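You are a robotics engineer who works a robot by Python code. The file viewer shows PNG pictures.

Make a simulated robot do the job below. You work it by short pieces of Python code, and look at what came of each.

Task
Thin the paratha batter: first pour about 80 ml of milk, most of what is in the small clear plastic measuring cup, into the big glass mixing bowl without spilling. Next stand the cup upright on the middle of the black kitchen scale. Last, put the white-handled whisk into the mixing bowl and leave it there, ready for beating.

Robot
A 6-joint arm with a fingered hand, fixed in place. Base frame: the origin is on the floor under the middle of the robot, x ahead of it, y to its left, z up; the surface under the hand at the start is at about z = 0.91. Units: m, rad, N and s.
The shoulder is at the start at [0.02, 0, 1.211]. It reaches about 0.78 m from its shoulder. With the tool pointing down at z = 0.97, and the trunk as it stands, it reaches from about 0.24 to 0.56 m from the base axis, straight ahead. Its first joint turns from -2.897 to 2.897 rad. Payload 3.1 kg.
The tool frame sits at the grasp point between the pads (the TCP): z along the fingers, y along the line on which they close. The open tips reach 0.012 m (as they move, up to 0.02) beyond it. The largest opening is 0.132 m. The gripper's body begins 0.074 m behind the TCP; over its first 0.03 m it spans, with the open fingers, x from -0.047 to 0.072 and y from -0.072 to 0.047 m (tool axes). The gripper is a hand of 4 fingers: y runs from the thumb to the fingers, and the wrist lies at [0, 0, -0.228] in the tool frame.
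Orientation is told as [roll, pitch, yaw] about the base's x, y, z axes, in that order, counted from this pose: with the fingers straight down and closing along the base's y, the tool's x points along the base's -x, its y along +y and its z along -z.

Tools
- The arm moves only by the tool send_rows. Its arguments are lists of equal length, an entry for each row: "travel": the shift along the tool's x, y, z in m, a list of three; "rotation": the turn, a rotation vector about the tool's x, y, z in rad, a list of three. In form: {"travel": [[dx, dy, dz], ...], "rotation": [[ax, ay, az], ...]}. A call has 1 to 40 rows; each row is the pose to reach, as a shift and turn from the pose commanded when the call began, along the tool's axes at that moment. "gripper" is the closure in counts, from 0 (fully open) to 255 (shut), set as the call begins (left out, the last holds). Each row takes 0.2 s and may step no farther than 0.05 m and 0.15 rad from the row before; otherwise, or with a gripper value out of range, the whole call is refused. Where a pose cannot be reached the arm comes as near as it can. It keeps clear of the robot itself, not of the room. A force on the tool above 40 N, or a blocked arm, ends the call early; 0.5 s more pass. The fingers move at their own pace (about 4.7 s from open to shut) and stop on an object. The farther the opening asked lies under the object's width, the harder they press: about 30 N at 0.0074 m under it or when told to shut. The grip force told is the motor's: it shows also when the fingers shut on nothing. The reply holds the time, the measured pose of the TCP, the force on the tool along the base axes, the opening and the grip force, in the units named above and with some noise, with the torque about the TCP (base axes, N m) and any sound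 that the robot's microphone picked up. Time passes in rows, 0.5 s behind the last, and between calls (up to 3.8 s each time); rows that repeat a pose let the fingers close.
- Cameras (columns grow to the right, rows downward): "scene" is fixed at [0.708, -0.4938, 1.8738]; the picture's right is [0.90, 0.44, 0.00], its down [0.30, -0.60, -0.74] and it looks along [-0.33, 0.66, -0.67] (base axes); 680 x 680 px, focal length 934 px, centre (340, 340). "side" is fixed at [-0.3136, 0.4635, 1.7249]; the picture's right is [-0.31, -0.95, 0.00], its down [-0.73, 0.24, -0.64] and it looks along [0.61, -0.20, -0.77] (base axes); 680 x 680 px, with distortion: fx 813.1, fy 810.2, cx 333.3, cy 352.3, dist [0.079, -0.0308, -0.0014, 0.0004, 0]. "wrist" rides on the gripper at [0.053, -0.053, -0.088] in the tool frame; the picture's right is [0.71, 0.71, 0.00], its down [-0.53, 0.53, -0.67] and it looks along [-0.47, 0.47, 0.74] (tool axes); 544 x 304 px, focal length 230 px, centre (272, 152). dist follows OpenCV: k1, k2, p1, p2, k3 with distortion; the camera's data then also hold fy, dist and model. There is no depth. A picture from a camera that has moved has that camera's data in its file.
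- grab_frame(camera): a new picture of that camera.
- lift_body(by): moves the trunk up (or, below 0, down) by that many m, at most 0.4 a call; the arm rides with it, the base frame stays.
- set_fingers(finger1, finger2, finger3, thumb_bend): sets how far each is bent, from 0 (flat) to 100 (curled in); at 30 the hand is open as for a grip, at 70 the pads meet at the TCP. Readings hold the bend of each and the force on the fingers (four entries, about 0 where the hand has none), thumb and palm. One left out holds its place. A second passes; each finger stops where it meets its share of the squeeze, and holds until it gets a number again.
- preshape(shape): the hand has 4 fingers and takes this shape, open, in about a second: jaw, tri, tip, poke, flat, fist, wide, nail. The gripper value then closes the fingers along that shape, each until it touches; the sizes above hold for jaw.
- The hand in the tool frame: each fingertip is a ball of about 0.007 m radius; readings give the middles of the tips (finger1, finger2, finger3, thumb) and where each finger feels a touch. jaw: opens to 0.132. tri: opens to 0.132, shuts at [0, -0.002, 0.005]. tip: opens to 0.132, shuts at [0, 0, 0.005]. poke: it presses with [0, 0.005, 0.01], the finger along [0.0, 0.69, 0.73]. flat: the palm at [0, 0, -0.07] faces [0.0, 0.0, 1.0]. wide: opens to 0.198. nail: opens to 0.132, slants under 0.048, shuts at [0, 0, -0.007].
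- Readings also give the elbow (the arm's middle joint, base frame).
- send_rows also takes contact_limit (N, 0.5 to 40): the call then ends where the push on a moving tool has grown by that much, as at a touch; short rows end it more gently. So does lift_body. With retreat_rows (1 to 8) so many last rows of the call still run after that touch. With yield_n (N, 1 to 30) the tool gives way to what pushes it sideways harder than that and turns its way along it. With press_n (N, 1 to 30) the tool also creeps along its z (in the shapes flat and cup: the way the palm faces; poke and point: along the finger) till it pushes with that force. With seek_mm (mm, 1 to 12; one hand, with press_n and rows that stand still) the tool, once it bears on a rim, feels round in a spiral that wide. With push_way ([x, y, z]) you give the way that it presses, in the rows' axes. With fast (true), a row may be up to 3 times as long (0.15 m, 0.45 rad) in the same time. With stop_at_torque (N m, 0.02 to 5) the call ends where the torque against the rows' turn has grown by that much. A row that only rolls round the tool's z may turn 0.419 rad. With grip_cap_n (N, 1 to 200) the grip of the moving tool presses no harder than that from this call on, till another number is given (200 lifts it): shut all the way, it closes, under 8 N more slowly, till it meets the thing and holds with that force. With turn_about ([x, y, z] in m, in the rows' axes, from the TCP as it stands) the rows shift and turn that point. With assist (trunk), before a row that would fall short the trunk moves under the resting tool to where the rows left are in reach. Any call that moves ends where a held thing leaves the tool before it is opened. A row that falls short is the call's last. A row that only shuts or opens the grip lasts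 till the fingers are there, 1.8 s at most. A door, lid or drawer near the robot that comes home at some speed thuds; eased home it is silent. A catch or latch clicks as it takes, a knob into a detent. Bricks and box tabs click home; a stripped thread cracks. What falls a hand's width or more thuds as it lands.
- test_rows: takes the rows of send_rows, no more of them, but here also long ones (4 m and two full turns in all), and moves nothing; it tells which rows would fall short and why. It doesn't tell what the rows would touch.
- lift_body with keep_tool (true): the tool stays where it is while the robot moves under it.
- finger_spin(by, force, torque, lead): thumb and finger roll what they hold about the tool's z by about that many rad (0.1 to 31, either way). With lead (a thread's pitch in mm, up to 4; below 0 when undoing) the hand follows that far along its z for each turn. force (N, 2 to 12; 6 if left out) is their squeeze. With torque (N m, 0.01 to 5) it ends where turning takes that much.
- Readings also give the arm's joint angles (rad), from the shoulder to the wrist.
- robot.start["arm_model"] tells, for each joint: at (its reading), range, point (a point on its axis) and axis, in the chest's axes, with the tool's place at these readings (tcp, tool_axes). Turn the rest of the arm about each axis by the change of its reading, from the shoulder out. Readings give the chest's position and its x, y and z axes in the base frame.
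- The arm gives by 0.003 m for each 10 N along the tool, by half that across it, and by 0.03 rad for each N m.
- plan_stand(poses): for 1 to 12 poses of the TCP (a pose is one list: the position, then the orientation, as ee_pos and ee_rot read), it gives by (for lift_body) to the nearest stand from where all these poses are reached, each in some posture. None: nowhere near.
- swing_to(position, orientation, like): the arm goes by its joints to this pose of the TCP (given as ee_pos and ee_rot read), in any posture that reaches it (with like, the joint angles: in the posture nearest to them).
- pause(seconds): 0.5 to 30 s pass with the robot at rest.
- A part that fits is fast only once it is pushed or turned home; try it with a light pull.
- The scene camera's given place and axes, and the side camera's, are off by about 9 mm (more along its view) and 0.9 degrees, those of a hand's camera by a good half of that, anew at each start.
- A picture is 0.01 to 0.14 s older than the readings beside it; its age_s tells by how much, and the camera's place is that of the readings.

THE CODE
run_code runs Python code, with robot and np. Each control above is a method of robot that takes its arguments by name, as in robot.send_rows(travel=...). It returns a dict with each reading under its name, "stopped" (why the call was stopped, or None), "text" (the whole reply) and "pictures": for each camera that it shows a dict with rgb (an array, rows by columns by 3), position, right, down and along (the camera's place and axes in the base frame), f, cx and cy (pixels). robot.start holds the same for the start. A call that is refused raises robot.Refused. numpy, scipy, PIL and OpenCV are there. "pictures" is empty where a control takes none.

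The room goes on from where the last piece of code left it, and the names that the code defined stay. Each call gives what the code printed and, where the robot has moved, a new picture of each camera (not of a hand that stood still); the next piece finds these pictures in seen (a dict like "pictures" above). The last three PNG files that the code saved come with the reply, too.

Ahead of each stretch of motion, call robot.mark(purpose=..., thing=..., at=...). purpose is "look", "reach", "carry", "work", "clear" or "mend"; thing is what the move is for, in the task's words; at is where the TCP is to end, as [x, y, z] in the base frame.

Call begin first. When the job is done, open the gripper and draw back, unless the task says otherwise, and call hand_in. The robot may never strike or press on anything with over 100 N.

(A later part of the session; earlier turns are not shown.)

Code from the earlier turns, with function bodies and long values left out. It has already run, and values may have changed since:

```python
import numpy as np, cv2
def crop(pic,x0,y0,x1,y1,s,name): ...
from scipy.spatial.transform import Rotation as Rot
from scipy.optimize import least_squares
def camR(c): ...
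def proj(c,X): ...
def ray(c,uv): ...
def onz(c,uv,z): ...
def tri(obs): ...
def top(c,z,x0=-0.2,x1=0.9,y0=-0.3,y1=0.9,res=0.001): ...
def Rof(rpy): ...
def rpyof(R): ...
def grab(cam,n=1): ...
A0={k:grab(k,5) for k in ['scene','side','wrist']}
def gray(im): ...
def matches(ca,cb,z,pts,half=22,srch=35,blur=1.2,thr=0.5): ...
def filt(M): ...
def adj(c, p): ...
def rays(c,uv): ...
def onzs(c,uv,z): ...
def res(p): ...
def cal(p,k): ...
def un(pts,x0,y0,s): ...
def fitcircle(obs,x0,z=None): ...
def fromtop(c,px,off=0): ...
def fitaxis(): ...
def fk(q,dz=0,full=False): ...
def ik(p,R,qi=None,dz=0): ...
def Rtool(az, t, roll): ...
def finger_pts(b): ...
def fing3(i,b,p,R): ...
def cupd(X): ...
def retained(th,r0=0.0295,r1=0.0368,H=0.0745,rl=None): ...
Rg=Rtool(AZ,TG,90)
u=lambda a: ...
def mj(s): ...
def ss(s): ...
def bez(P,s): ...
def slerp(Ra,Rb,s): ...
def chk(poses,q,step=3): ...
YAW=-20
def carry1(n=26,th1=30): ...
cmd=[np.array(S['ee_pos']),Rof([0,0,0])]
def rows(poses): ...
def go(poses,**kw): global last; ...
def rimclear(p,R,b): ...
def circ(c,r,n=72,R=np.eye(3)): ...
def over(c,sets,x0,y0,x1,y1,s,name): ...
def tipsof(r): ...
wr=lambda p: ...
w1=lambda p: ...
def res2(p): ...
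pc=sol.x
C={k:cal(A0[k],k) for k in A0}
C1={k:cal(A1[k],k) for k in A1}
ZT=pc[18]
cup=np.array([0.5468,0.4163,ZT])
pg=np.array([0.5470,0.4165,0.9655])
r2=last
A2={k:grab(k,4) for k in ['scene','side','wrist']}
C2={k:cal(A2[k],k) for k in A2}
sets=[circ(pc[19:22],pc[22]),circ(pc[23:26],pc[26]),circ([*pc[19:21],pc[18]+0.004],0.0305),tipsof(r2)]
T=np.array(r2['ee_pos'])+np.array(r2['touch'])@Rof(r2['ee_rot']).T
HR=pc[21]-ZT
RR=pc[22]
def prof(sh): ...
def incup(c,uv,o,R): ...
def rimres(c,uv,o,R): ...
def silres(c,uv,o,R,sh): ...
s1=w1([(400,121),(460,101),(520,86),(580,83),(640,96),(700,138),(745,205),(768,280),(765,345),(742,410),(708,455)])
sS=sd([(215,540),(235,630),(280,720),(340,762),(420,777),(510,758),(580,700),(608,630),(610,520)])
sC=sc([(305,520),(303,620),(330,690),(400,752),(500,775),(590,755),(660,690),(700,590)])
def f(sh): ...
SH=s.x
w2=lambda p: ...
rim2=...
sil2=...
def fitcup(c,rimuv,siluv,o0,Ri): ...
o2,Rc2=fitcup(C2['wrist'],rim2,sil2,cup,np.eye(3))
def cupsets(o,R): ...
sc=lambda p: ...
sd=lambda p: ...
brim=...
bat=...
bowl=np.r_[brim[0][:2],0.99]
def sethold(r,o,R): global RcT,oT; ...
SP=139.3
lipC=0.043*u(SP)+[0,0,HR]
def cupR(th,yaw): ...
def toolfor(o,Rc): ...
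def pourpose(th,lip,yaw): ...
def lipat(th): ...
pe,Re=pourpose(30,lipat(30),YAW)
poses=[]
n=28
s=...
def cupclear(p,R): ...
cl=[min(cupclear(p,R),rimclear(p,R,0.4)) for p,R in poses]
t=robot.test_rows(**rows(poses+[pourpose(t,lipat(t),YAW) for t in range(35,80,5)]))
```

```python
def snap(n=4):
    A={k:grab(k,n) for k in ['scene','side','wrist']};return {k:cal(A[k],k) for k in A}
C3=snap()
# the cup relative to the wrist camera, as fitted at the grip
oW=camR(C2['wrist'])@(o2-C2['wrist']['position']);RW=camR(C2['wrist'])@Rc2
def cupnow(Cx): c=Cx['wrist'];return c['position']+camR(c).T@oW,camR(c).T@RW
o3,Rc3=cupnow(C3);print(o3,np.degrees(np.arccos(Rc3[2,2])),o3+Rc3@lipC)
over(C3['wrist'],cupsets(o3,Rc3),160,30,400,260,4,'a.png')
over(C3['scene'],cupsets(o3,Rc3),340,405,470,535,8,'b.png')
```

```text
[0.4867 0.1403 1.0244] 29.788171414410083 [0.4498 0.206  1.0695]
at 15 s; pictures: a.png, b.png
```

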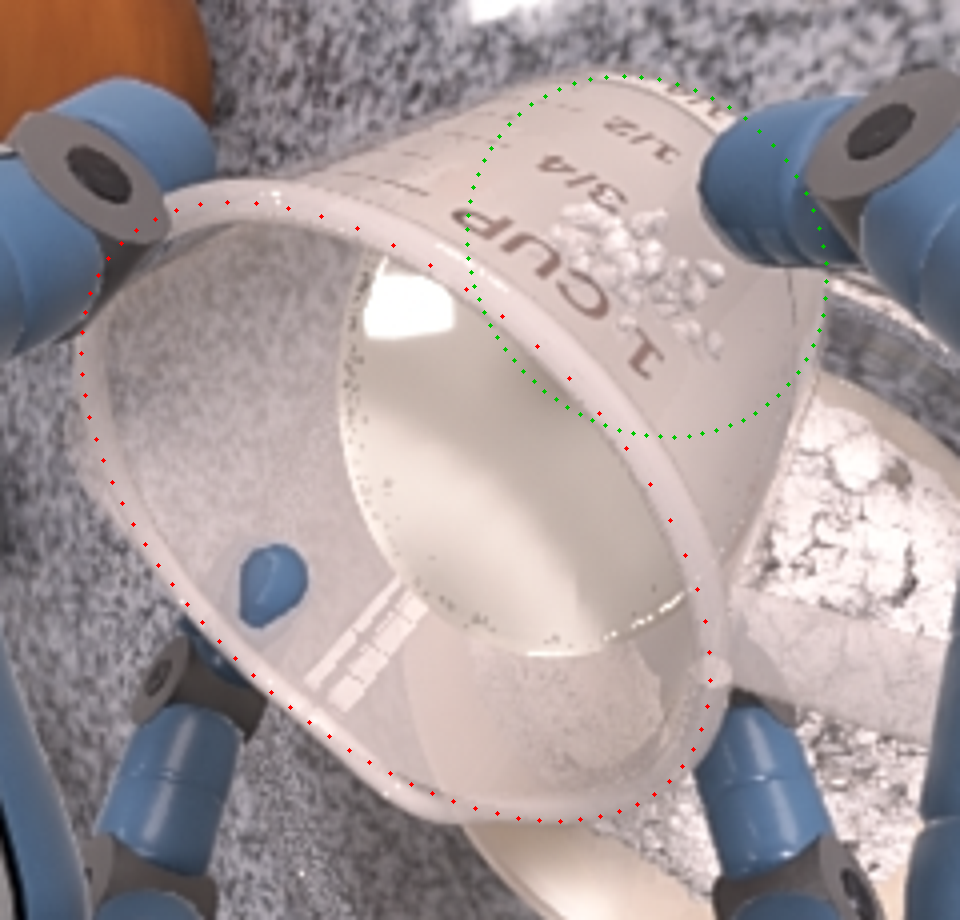

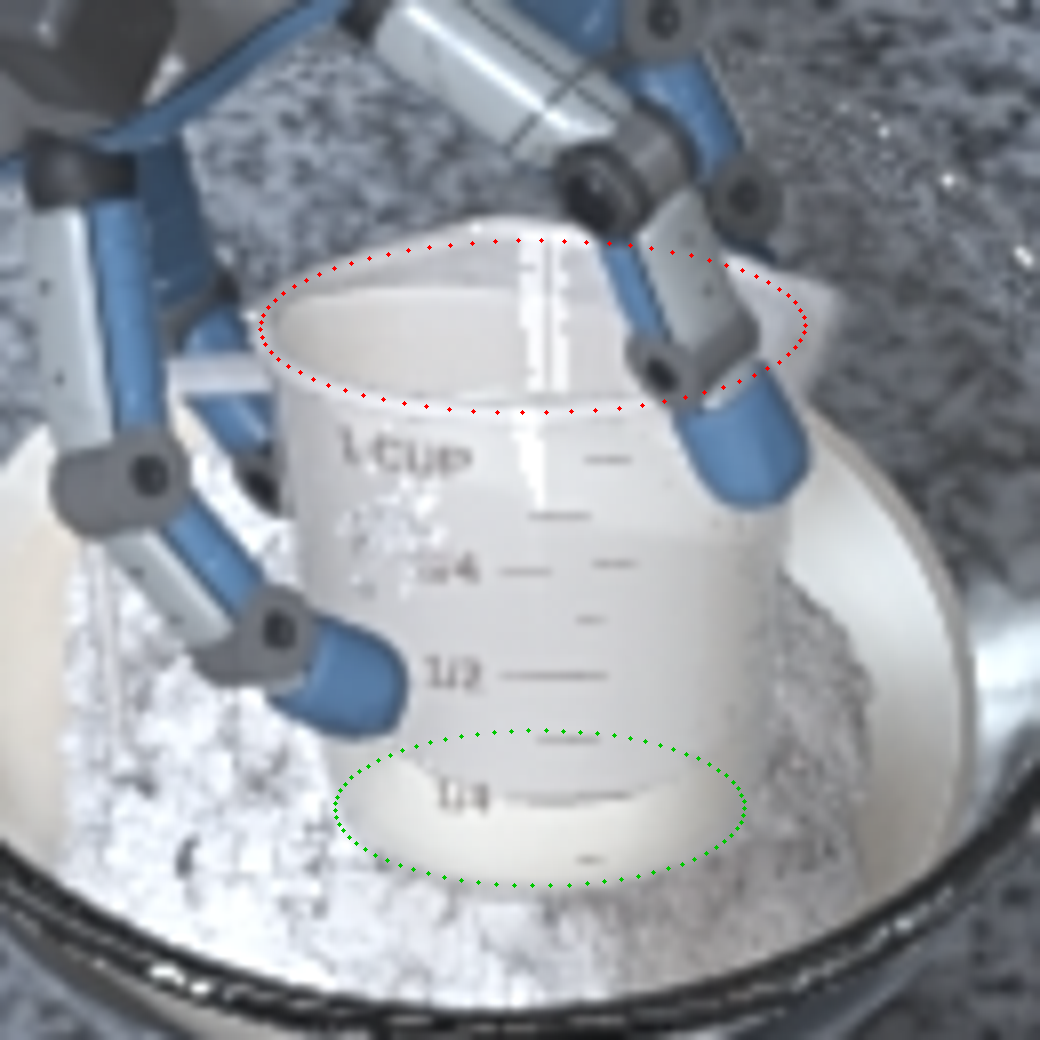

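```python
def rin(z): return 0.0334+0.08*(z-0.036)
def level(c,uv,o,R):
    a,d=incup(c,uv,o,R);out=[]
    for dd in d:
        t=np.linspace(0.02,0.25 if np.linalg.norm(a)<0.5 else 2,20000);X=a+t[:,None]*dd
        ins=(np.hypot(X[:,0],X[:,1])<rin(X[:,2]))&(X[:,2]>0.003)
        k=np.where(ins[:-1]&~ins[1:])[0];out.append(o+R@X[k[-1]])
    return np.array(out)
def vol(o,R,zl,fl=0.003):
    z=fl+(np.arange(400)+.5)/400*(0.077-fl);r=rin(z);ct=R[2,2];st=max(np.sqrt(max(1-ct*ct,0)),1e-5)
    x=np.clip((o[2]+z*ct-zl)/st/r,-1,1)
    return (r*r*(np.arccos(x)-x*np.sqrt(1-x*x))).sum()*(0.077-fl)/400*1e6
print('upright',vol(cup,np.eye(3),pc[25]))
L=level(C3['wrist'],w2([(385,258),(355,300),(341,370),(343,450),(370,530),(410,590),(470,635),(540,657),(610,640),(680,600)]),o3,Rc3);print(L[:,2],vol(o3,Rc3,L[:,2].mean()))
lip30=lipat(30)
def lipat(th):
    lip=bowl-np.interp(th,[30,50],[0.02,0.012])*u(SP+YAW);lip[2]=np.interp(th,[0,30,45,65],[1.10,1.068,1.047,1.027]);return lip
from scipy.interpolate import PchipInterpolator as PC
th=PC([-1,0,3,8,14,24,27,28],[30,30,35,46,52.5,61.5,63,63])(np.arange(1,28));print(th)
poses=[pourpose(t,lipat(t),YAW) for t in th];print(min(cupclear(*p) for p in poses))
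robot.mark(purpose='work',thing='pour milk from the measuring cup into the glass mixing bowl',at=poses[-1][0].tolist())
r4=go(poses)
C4=snap();o4,Rc4=cupnow(C4);print(o4,np.degrees(np.arccos(Rc4[2,2])),o4+Rc4@lipC)
over(C4['wrist'],cupsets(o4,Rc4),160,30,400,304,4,'a.png')
over(C4['scene'],[],300,385,500,565,5,'b.png')
crop(r4['pictures']['wrist'],160,30,400,304,3,'c.png')
```

```text
upright 107.15552113355102
[1.0487 1.0531 1.054  1.0544 1.0541 1.054  1.0536 1.0538 1.0521 1.0507] 97.03446782454914
[30.8796 32.8704 35.     37.1093 39.5179 41.9718 44.2172 46.     47.3625 48.5487 49.6071 50.586  51.5342 52.5    53.4995 54.5086 55.5153 56.5078
 57.4742 58.4026 59.2813 60.0983 60.8419 61.5    62.1607 62.747  63.    ]
0.019859235124965846
time: 20.5
ee_pos: [0.4635, 0.1797, 1.0569]
ee_rot: [-1.228, 0.385, 1.222]
force: [0.7, 0.3, -0.7]
ft_torque: [-0.01, 0.0, 0.02]
opening: 0.0726
gripper_force: 11.9
shape: jaw
bend: [48.0, 49.0, 50.0, 47.0]
finger forces: [12.3, 12.3, 10.9, 0.0, 11.3, 0.1]
fingertips: [[0.0427, -0.001, 0.005], [-0.0004, 0.0413, 0.0055], [-0.04, 0.0002, 0.0057], [0.0001, -0.0438, 0.0043]]
touch: [[0.0386, 0.0003, 0.0066], [0.0011, 0.0373, 0.0063], [-0.0368, -0.001, 0.0035], [-0.0007, -0.0438, -0.0076]]
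joint angles: [-0.836, 0.874, 0.0, 1.84, -1.667, 1.178, -0.852]
elbow: [0.176, 0.1715, 1.3606]
joints allow a turn about the tool's z of: [3.84, -2.094]
trunk travel left (down, up): [-0.335, 0.05]
chest position: [0.0006, 0.003, 1.21]
chest axes: [[1.0, 0.0, -0.0011], [0.0, 1.0, -0.0016], [0.0011, 0.0016, 1.0]]
stopped None err [-0.002  -0.0011  0.0025] [ 0.0013  0.0071 -0.0002]
[0.4884 0.1367 1.033 ] 62.5915020929379 [0.4453 0.2131 1.0301]
Traceback (most recent call last):
  File "code22", line 27, in <module>
    crop(r4['pictures']['wrist'],160,30,400,304,3,'c.png')
         ~~~~~~~~~~~~~~^^^^^^^^^
KeyError: 'wrist'
at 22 s; pictures: scene, wrist, side, a.png, b.png
```

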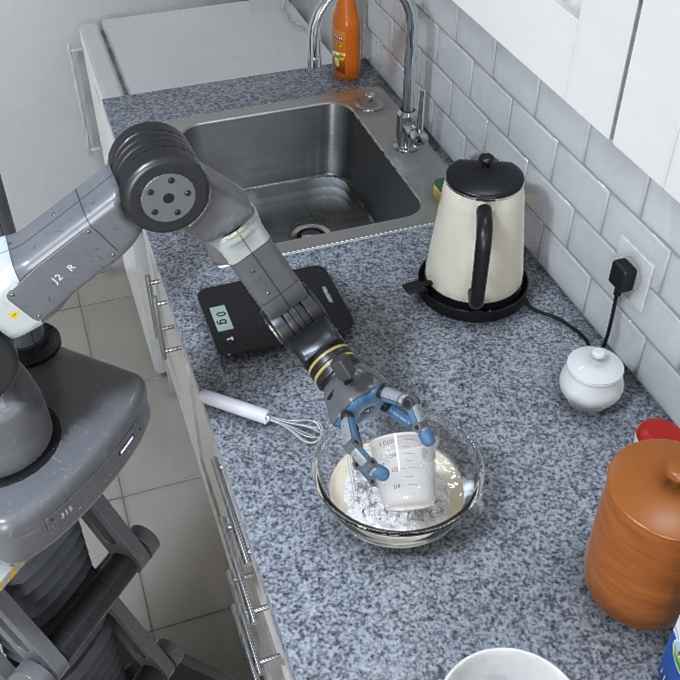

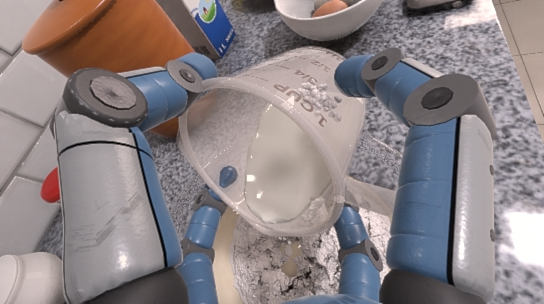

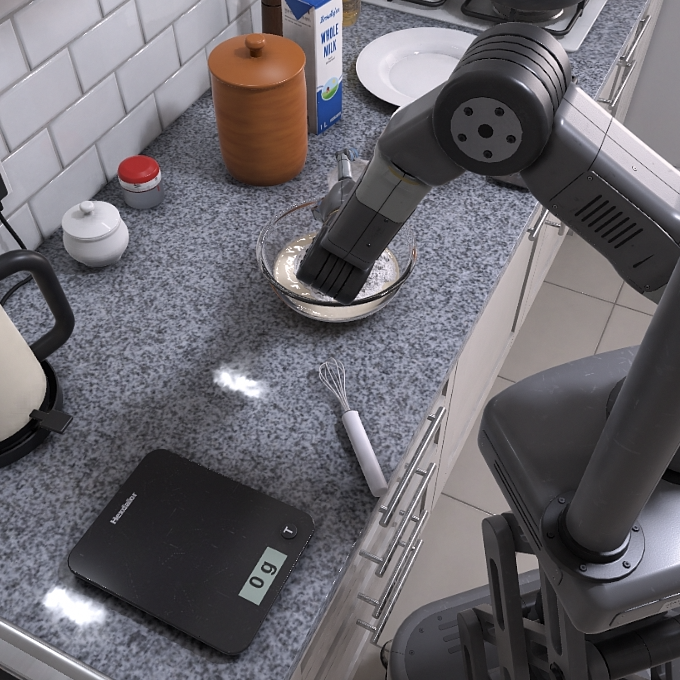

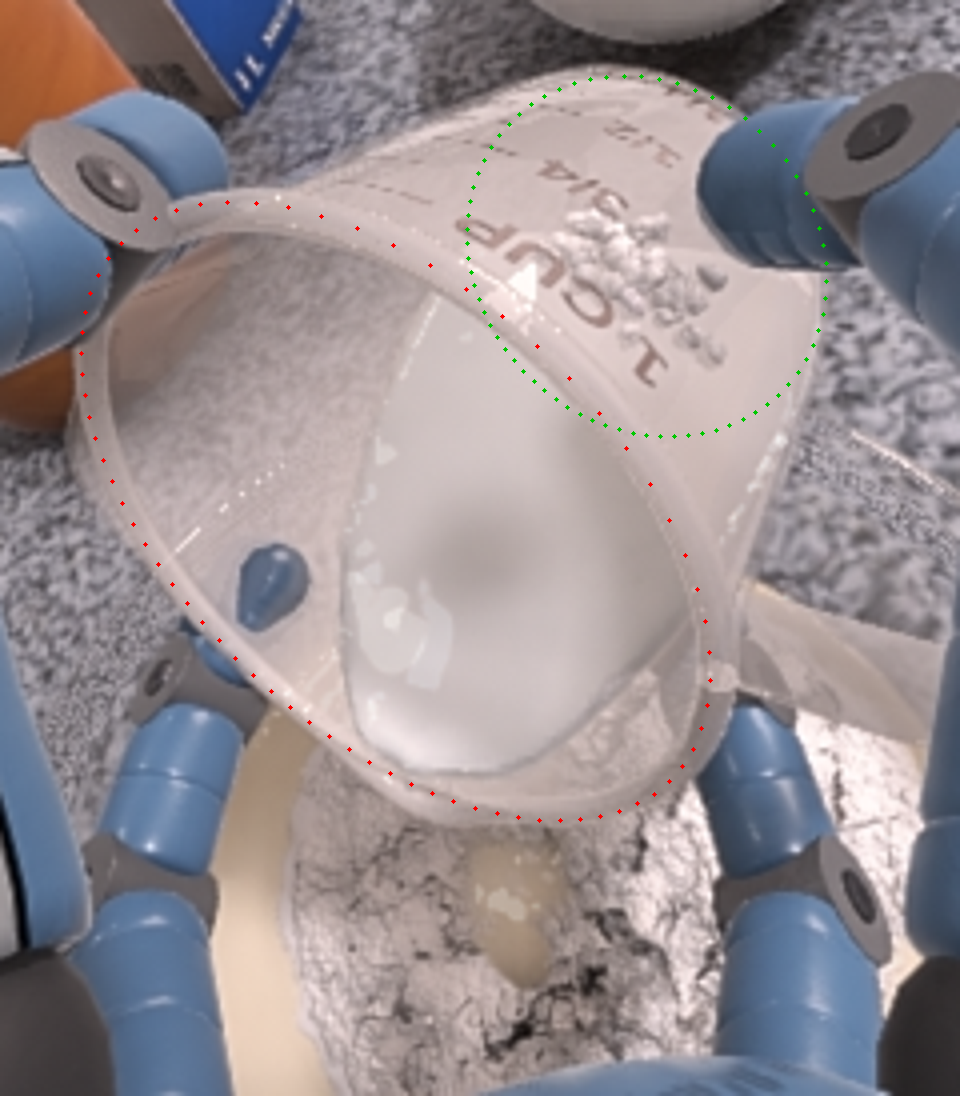

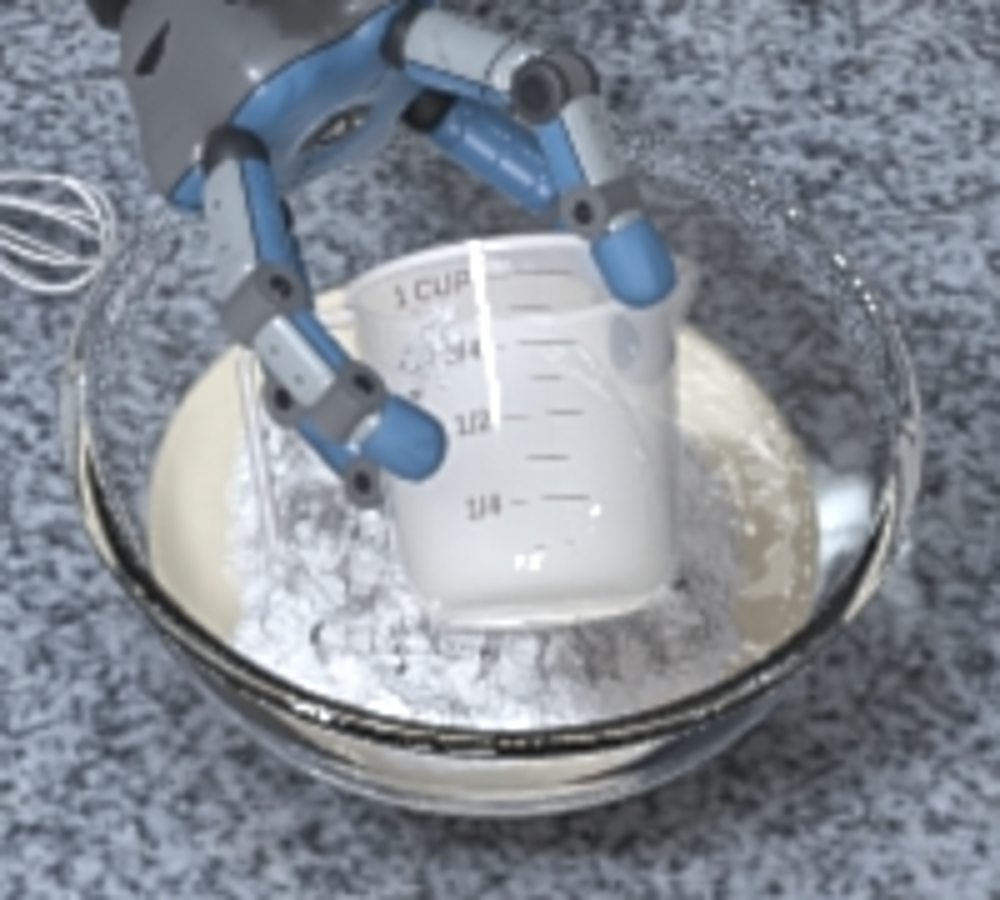

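```python
C4=snap(5);o4,Rc4=cupnow(C4)
rim4=w2([(195,213),(250,208),(320,221),(400,259),(480,313),(560,381),(630,460),(685,553),(711,645),(706,718),(665,785),(590,815),(92,380),(106,470),(148,555),(213,640),(288,718)])
sil4=w2([(480,90),(540,70),(600,65),(670,76),(730,101),(833,290),(826,365),(330,166),(400,128),(797,440),(768,520),(745,580)])
o4,Rc4=fitcup(C4['wrist'],rim4,sil4,o4,Rc4);print(o4,np.degrees(np.arccos(Rc4[2,2])),o4+Rc4@lipC,o4+Rc4@(0.0367*u(SP)+[0,0,0.0775]))
L=level(C4['wrist'],w2([(435,298),(395,370),(365,450),(346,540),(342,640),(352,720),(385,762),(450,774),(520,765),(580,720),(640,665),(690,615)]),o4,Rc4);print(L[:,2]);
for zl in np.arange(1.028,1.038,0.001): print(round(zl,4),vol(o4,Rc4,zl))
def surf(o,R,zl):
    out=[]
    for a in np.arange(0,360,5):
        z=np.linspace(0.003,0.08,400);X=o+(rin(z)[:,None]*u(a)+z[:,None]*np.array([0,0,1]))@R.T;k=np.abs(X[:,2]-zl).argmin()
        if abs(X[k,2]-zl)<0.0003: out.append(X[k])
    return np.array(out)
over(C4['wrist'],[cupsets(o4,Rc4)[0],surf(o4,Rc4,np.median(L[:,2]))],160,30,400,270,4,'a.png')
im=C4['wrist']['rgb'][30:270,160:400].astype(float);im=np.clip((im-150)*3,0,255).astype(np.uint8);crop(im,0,0,240,240,4,'b.png')
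over(C4['side'],[circ(bat[0][:3],bat[0][3])],240,175,440,335,5,'c.png')
```

```text
[-0.1  0.1  0.2 -0.2 -0.4 -0.3 -0.   0.1  0.1 -0.1 -0.3 -0.5 -1.2 -0.2  0.1  0.3  1.1  0.7  0.4 -0.  -0.1  0.1 -0.2  0.3 -0.   0.4  0.2  0.2  0.1]
[0.4886 0.1368 1.0336] 63.152483716221944 [0.4451 0.213  1.0298] [0.4462 0.2113 1.0359]
[1.035  1.0361 1.0362 1.0357 1.0354 1.0357 1.0355 1.0348 1.0354 1.0347 1.0347 1.0361]
1.028 23.244161867170092
1.029 26.091191143481204
1.03 29.127619020336066
1.031 32.35574041656001
1.032 35.77763216850172
1.033 39.39515738162325
1.034 43.20997200180385
1.035 47.22352495869522
1.036 51.43597486401003
1.037 55.82112187493229
1.038 60.34710948731242
at 27 s; pictures: a.png, b.png, c.png
```

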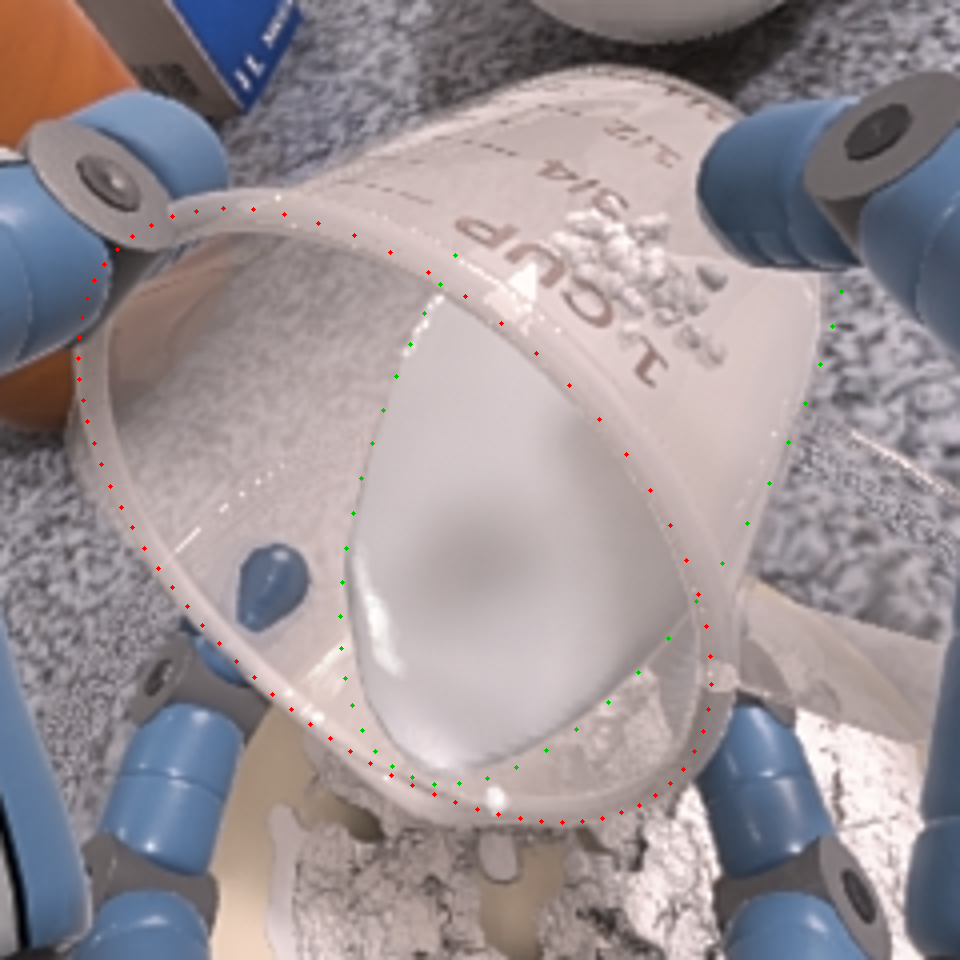

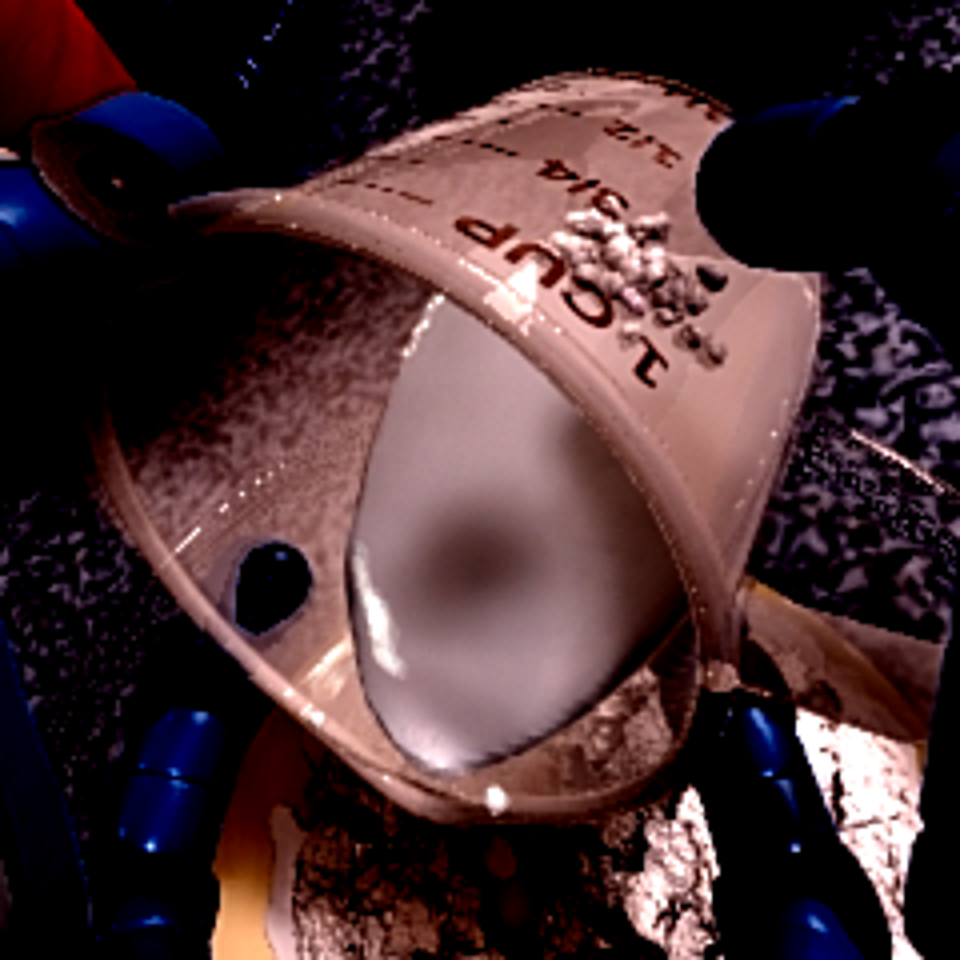

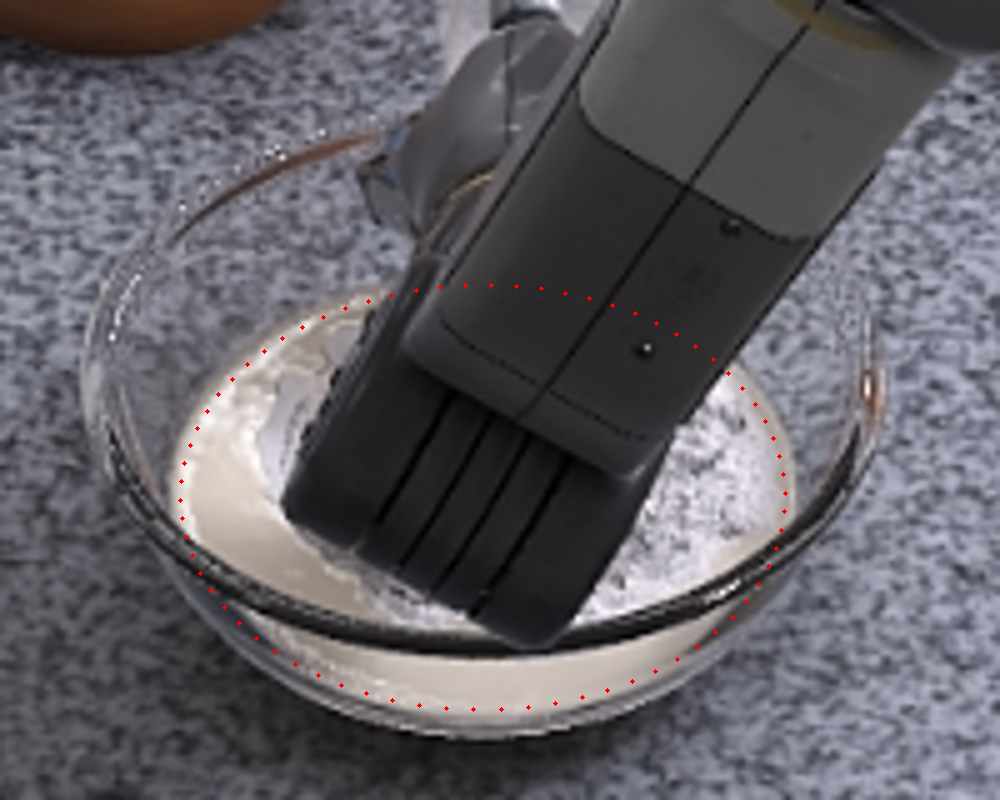

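```python
n=9
poses=[pourpose(t,lipat(t),YAW) for t in 63+7.5*ss(np.arange(1,n+1)/n)]
robot.mark(purpose='work',thing='pour milk from the measuring cup into the glass mixing bowl',at=poses[-1][0].tolist())
oW=camR(C4['wrist'])@(o4-C4['wrist']['position']);RW=camR(C4['wrist'])@Rc4
r5=go(poses)
f5=grab('wrist');crop(f5,160,30,400,304,3,'a.png')
```

```text
time: 29.0
ee_pos: [0.463, 0.1837, 1.0583]
ee_rot: [-1.345, 0.463, 1.172]
force: [0.6, -0.3, 0.2]
ft_torque: [0.01, -0.02, 0.01]
opening: 0.0726
gripper_force: 12.0
shape: jaw
bend: [48.0, 49.0, 50.0, 47.0]
finger forces: [12.4, 12.1, 11.0, 0.0, 11.5, 0.1]
fingertips: [[0.0427, -0.001, 0.005], [-0.0004, 0.0413, 0.0055], [-0.04, 0.0002, 0.0057], [0.0001, -0.0438, 0.0043]]
touch: [[0.039, 0.0005, 0.0052], [0.0014, 0.0365, 0.0058], [-0.0371, -0.0011, 0.0025], [-0.0007, -0.0436, -0.0076]]
joint angles: [-0.864, 0.956, 0.0, 1.791, -1.682, 1.306, -0.873]
elbow: [0.1776, 0.1836, 1.3433]
joints allow a turn about the tool's z of: [3.84, -2.094]
trunk travel left (down, up): [-0.335, 0.05]
chest position: [0.0006, 0.0031, 1.21]
chest axes: [[1.0, 0.0, -0.0011], [0.0, 1.0, -0.0017], [0.0011, 0.0017, 1.0]]
stopped None err [-0.0007 -0.0002  0.0012] [ 0.0041  0.0002 -0.0022]
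at 29 s; pictures: scene, wrist, side, a.png
```

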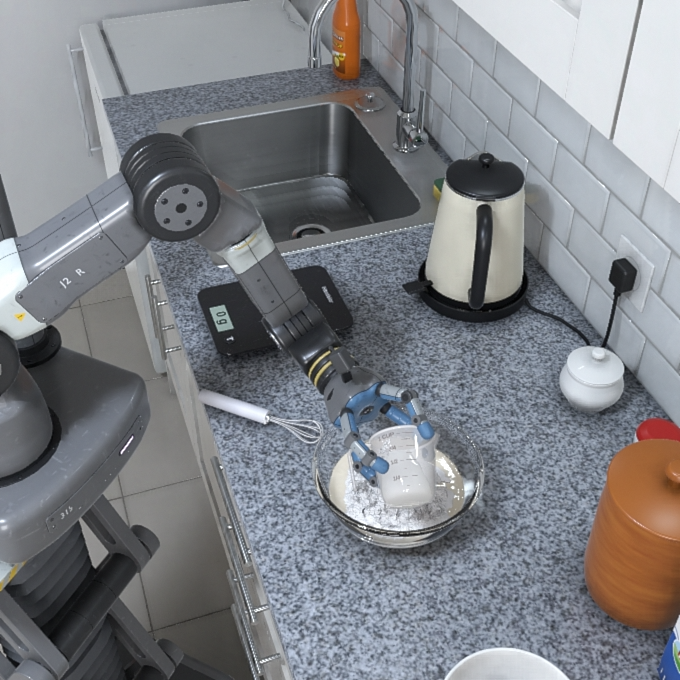

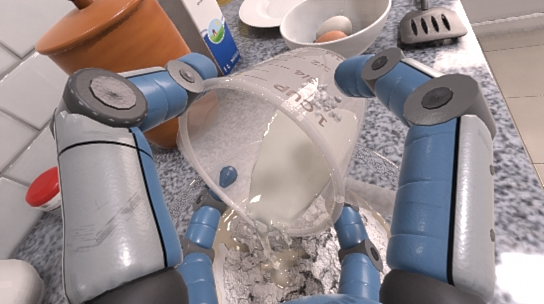

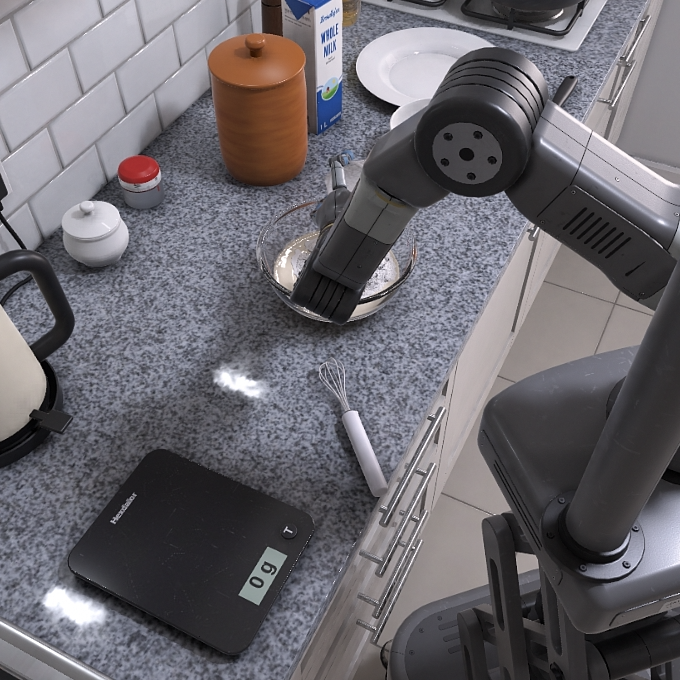

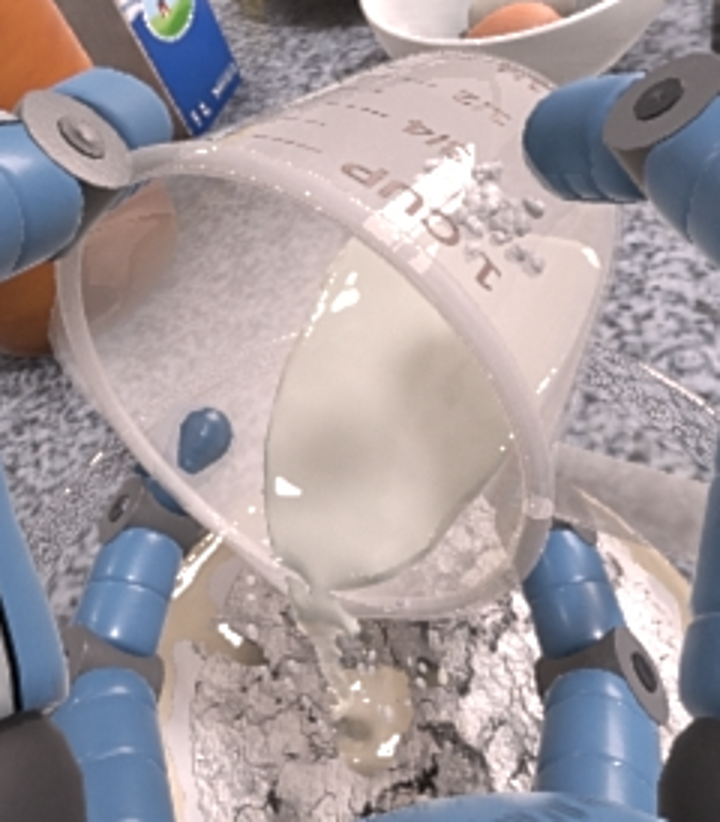

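```python
C5=snap(4);o5,Rc5=cupnow(C5);zl=(o5+Rc5@(0.0367*u(SP)+[0,0,0.0775]))[2]
print(o5,np.degrees(np.arccos(Rc5[2,2])),zl,[vol(o5,Rc5,zl+d) for d in (-0.002,-0.001,0)])
over(C5['wrist'],[cupsets(o5,Rc5)[0],surf(o5,Rc5,zl-0.001)],160,30,400,270,4,'a.png')
over(C5['scene'],[circ(bat[0][:3],bat[0][3])],295,385,505,565,5,'b.png')
over(C5['side'],[circ(bat[0][:3],bat[0][3])],240,175,440,335,5,'c.png')
```

```text
[0.4887 0.1392 1.0415] 70.71426376162798 1.032450679952896 [np.float64(20.47781922100326), np.float64(23.562596431957587), np.float64(26.902484449290952)]
at 34 s; pictures: a.png, b.png, c.png
```

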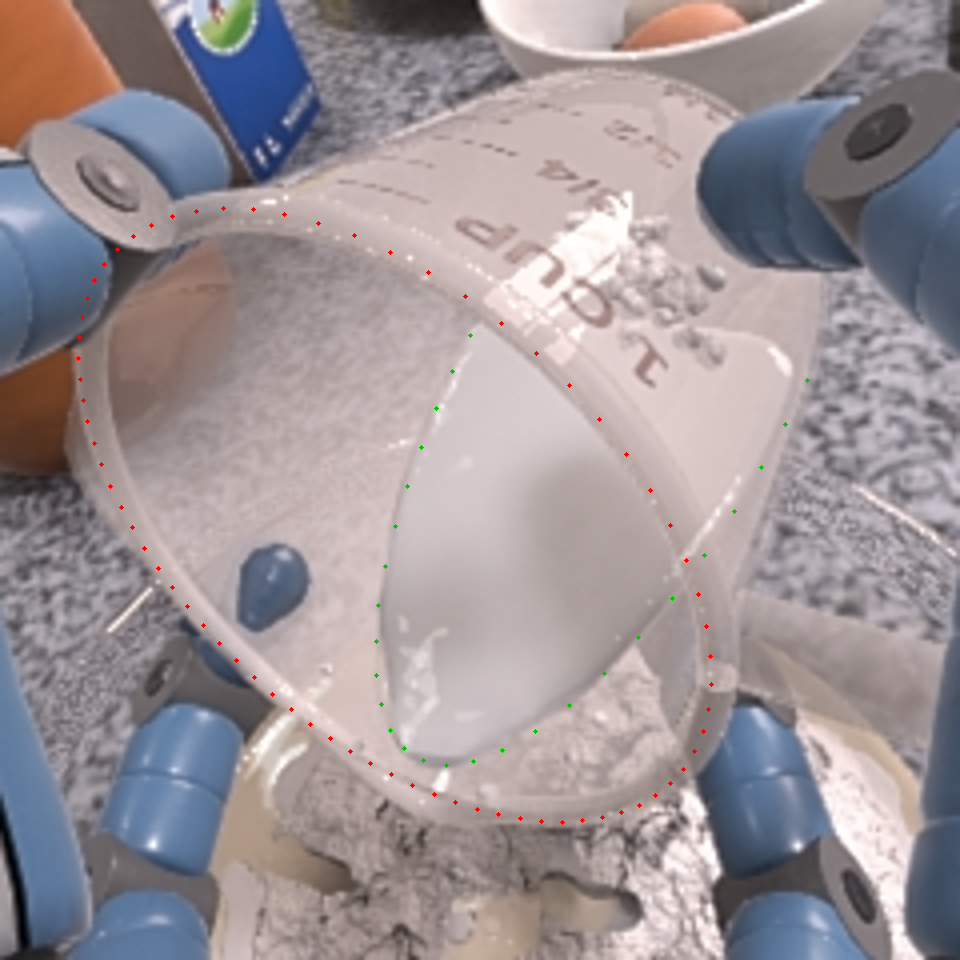

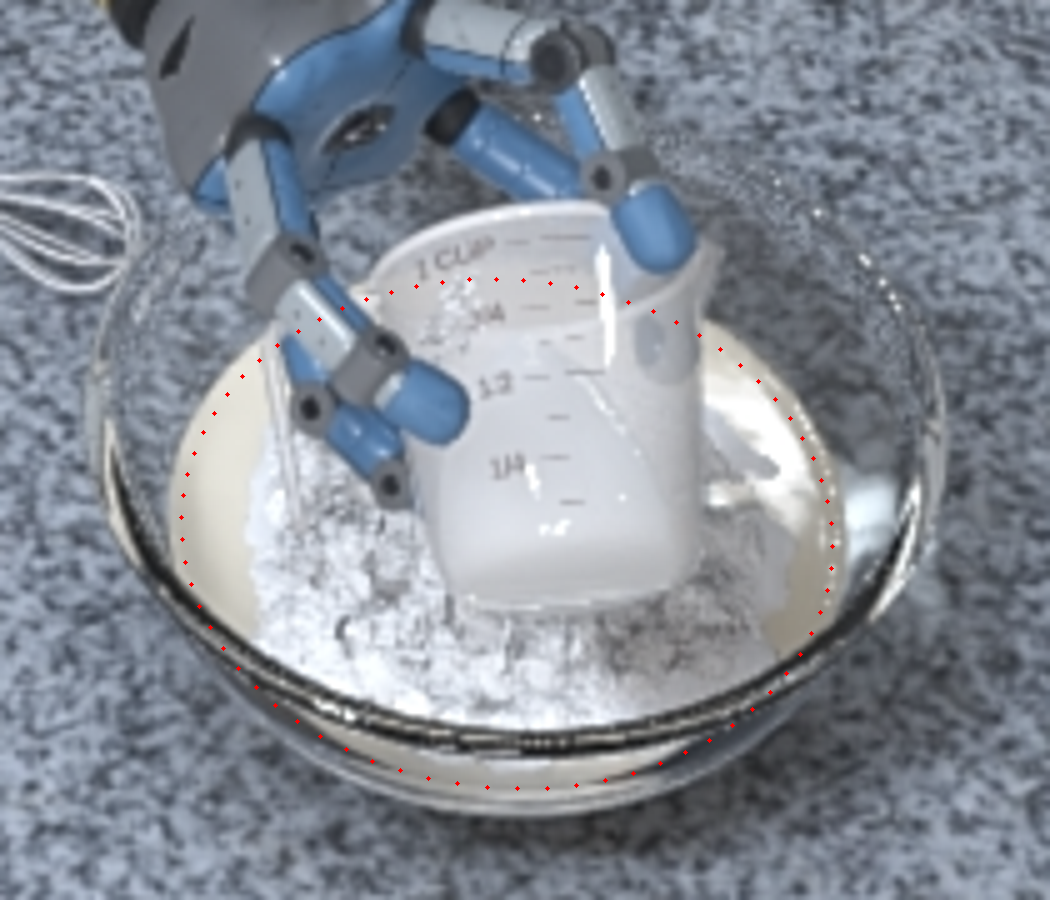

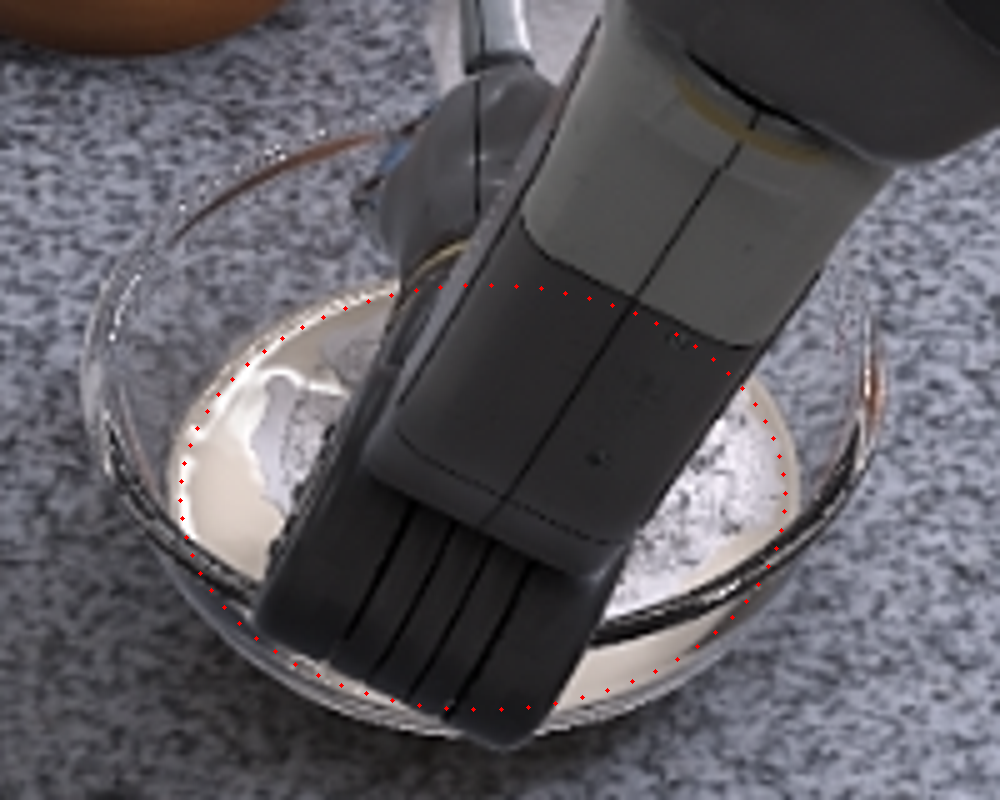

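```python
Cold={k:adj(A0[k],np.array(v)) for k,v in {'scene':[0.0013,-0.0016,0.0083,-0.01,-0.0044,-0.0046],'side':[-0.0073,0.0032,0.0004,-0.0016,0.0052,-0.0011]}.items()}
def recal(X): return tri([(C[k],proj(Cold[k],X)[0]) for k in Cold])[0]
scale=recal([0.1157,0.4900,0.9306]);print(scale)
wb,wn,wt=[recal(x) for x in ([0.1132,0.2792,0.9219],[0.2218,0.2787,0.926],[0.3055,0.2792,0.9321])];print(wb,wn,wt)
over(C['side'],[[scale],circ(scale,0.075),circ(scale,0.1)],50,430,330,670,3.5,'a.png')
p5,R5=cmd[0].copy(),cmd[1].copy()
old=pourpose(70.5,lipat(70.5),YAW)
sethold(r5,o5,Rc5)
new=pourpose(70.5,lipat(70.5),YAW);dp=old[0]-new[0];dR=Rot.from_matrix(old[1]@new[1].T).as_rotvec();print(dp,dR)
YS=0
ps,Rsc=toolfor(scale,cupR(0,YS));print(ps)
n=34;tt=np.arange(1,n+1)
th=PC([-1,0,3,10,20,21,40],[70.5,70.5,61,27,0,0,0])(tt)
lipE=scale+cupR(0,YS)@lipC+[0,0,0.012];L0=lipat(70.5)
poses=[]
for i,t in zip(tt,th):
    s=ss((i-6)/(n-9));lip=L0+(lipE-L0)*s
    lip[2]=PC([-1,0,3,10,16,22,n,n+1],[L0[2],L0[2],1.037,1.082,1.102,1.092,lipE[2],lipE[2]])(i)
    p,R=pourpose(t,lip,YAW+(YS-YAW)*ss((i-12)/(n-15)));w=1-ss(i/8)
    poses.append((p+w*dp,Rot.from_rotvec(w*dR).as_matrix()@R))
cl=[min(cupclear(p,R),rimclear(p,R,0.4)) for p,R in poses];print(np.round(cl,3))
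q=chk(poses,r5['joint angles'])
print(max(np.linalg.norm(a[0]-b[0]) for a,b in zip(poses[1:],poses)))
print(robot.test_rows(**rows(poses+[(ps-[0,0,0.004],Rsc)]))['text'])
```

```text
[0.1156 0.4916 0.9291]
[0.1126 0.2798 0.9203] [0.2217 0.279  0.9244] [0.3059 0.2793 0.9305]
[-0.      0.0013 -0.0019] [-0.0068 -0.003   0.0072]
[0.1145 0.492  0.9831]
[0.023 0.023 0.024 0.025 0.027 0.03  0.034 0.04  0.046 0.052 0.058 0.058 0.052 0.039 0.035 0.037 0.037 0.048 0.07  0.095 0.121 0.147 0.171 0.194
 0.213 0.229 0.244 0.256 0.266 0.271 0.273 0.272 0.272 0.271]
0 [0.4641 0.1831 1.0578] [-0.86  0.95  1.78 -1.68  1.28 -0.88] 0.0 0.02
3 [0.4669 0.1776 1.0638] [-0.81  0.8   1.86 -1.64  1.08 -0.86] 0.0 0.07
6 [0.4674 0.1744 1.0736] [-0.72  0.63  1.93 -1.55  0.8  -0.9 ] 0.0 0.09
9 [0.4448 0.1929 1.0809] [-0.7   0.5   1.98 -1.36  0.6  -0.98] 0.0 0.07
12 [0.3997 0.2314 1.0851] [-0.78  0.4   2.04 -1.15  0.5  -1.03] 0.0 0.07
15 [0.3415 0.2835 1.084 ] [-0.91  0.34  2.09 -0.99  0.43 -1.01] 0.0 0.05
18 [0.2781 0.3413 1.0766] [-1.09  0.36  2.09 -0.95  0.4  -0.89] 0.0 0.07
21 [0.2172 0.3969 1.0694] [-1.3   0.44  1.99 -0.92  0.47 -0.81] 0.0 0.06
24 [0.165  0.4451 1.0537] [-1.45  0.56  1.85 -0.89  0.52 -0.78] 0.0 0.05
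27 [0.1283 0.4791 1.0286] [-1.53  0.69  1.72 -0.9   0.53 -0.75] 0.0 0.04
30 [0.1145 0.492  1.0053] [-1.56  0.77  1.67 -0.94  0.52 -0.7 ] 0.0 0.02
33 [0.1145 0.492  0.9951] [-1.56  0.8   1.66 -0.97  0.5  -0.67] 0.0 0.0
max step 0.09472211263117347
0.02883949007016391
every row is in reach
fingertips at the last pose, as now bent (base frame): [[0.116, 0.453, 0.96], [0.079, 0.499, 0.961], [0.116, 0.53, 0.991], [0.156, 0.486, 0.992]]
at 38 s; pictures: scene, wrist, side, a.png
```

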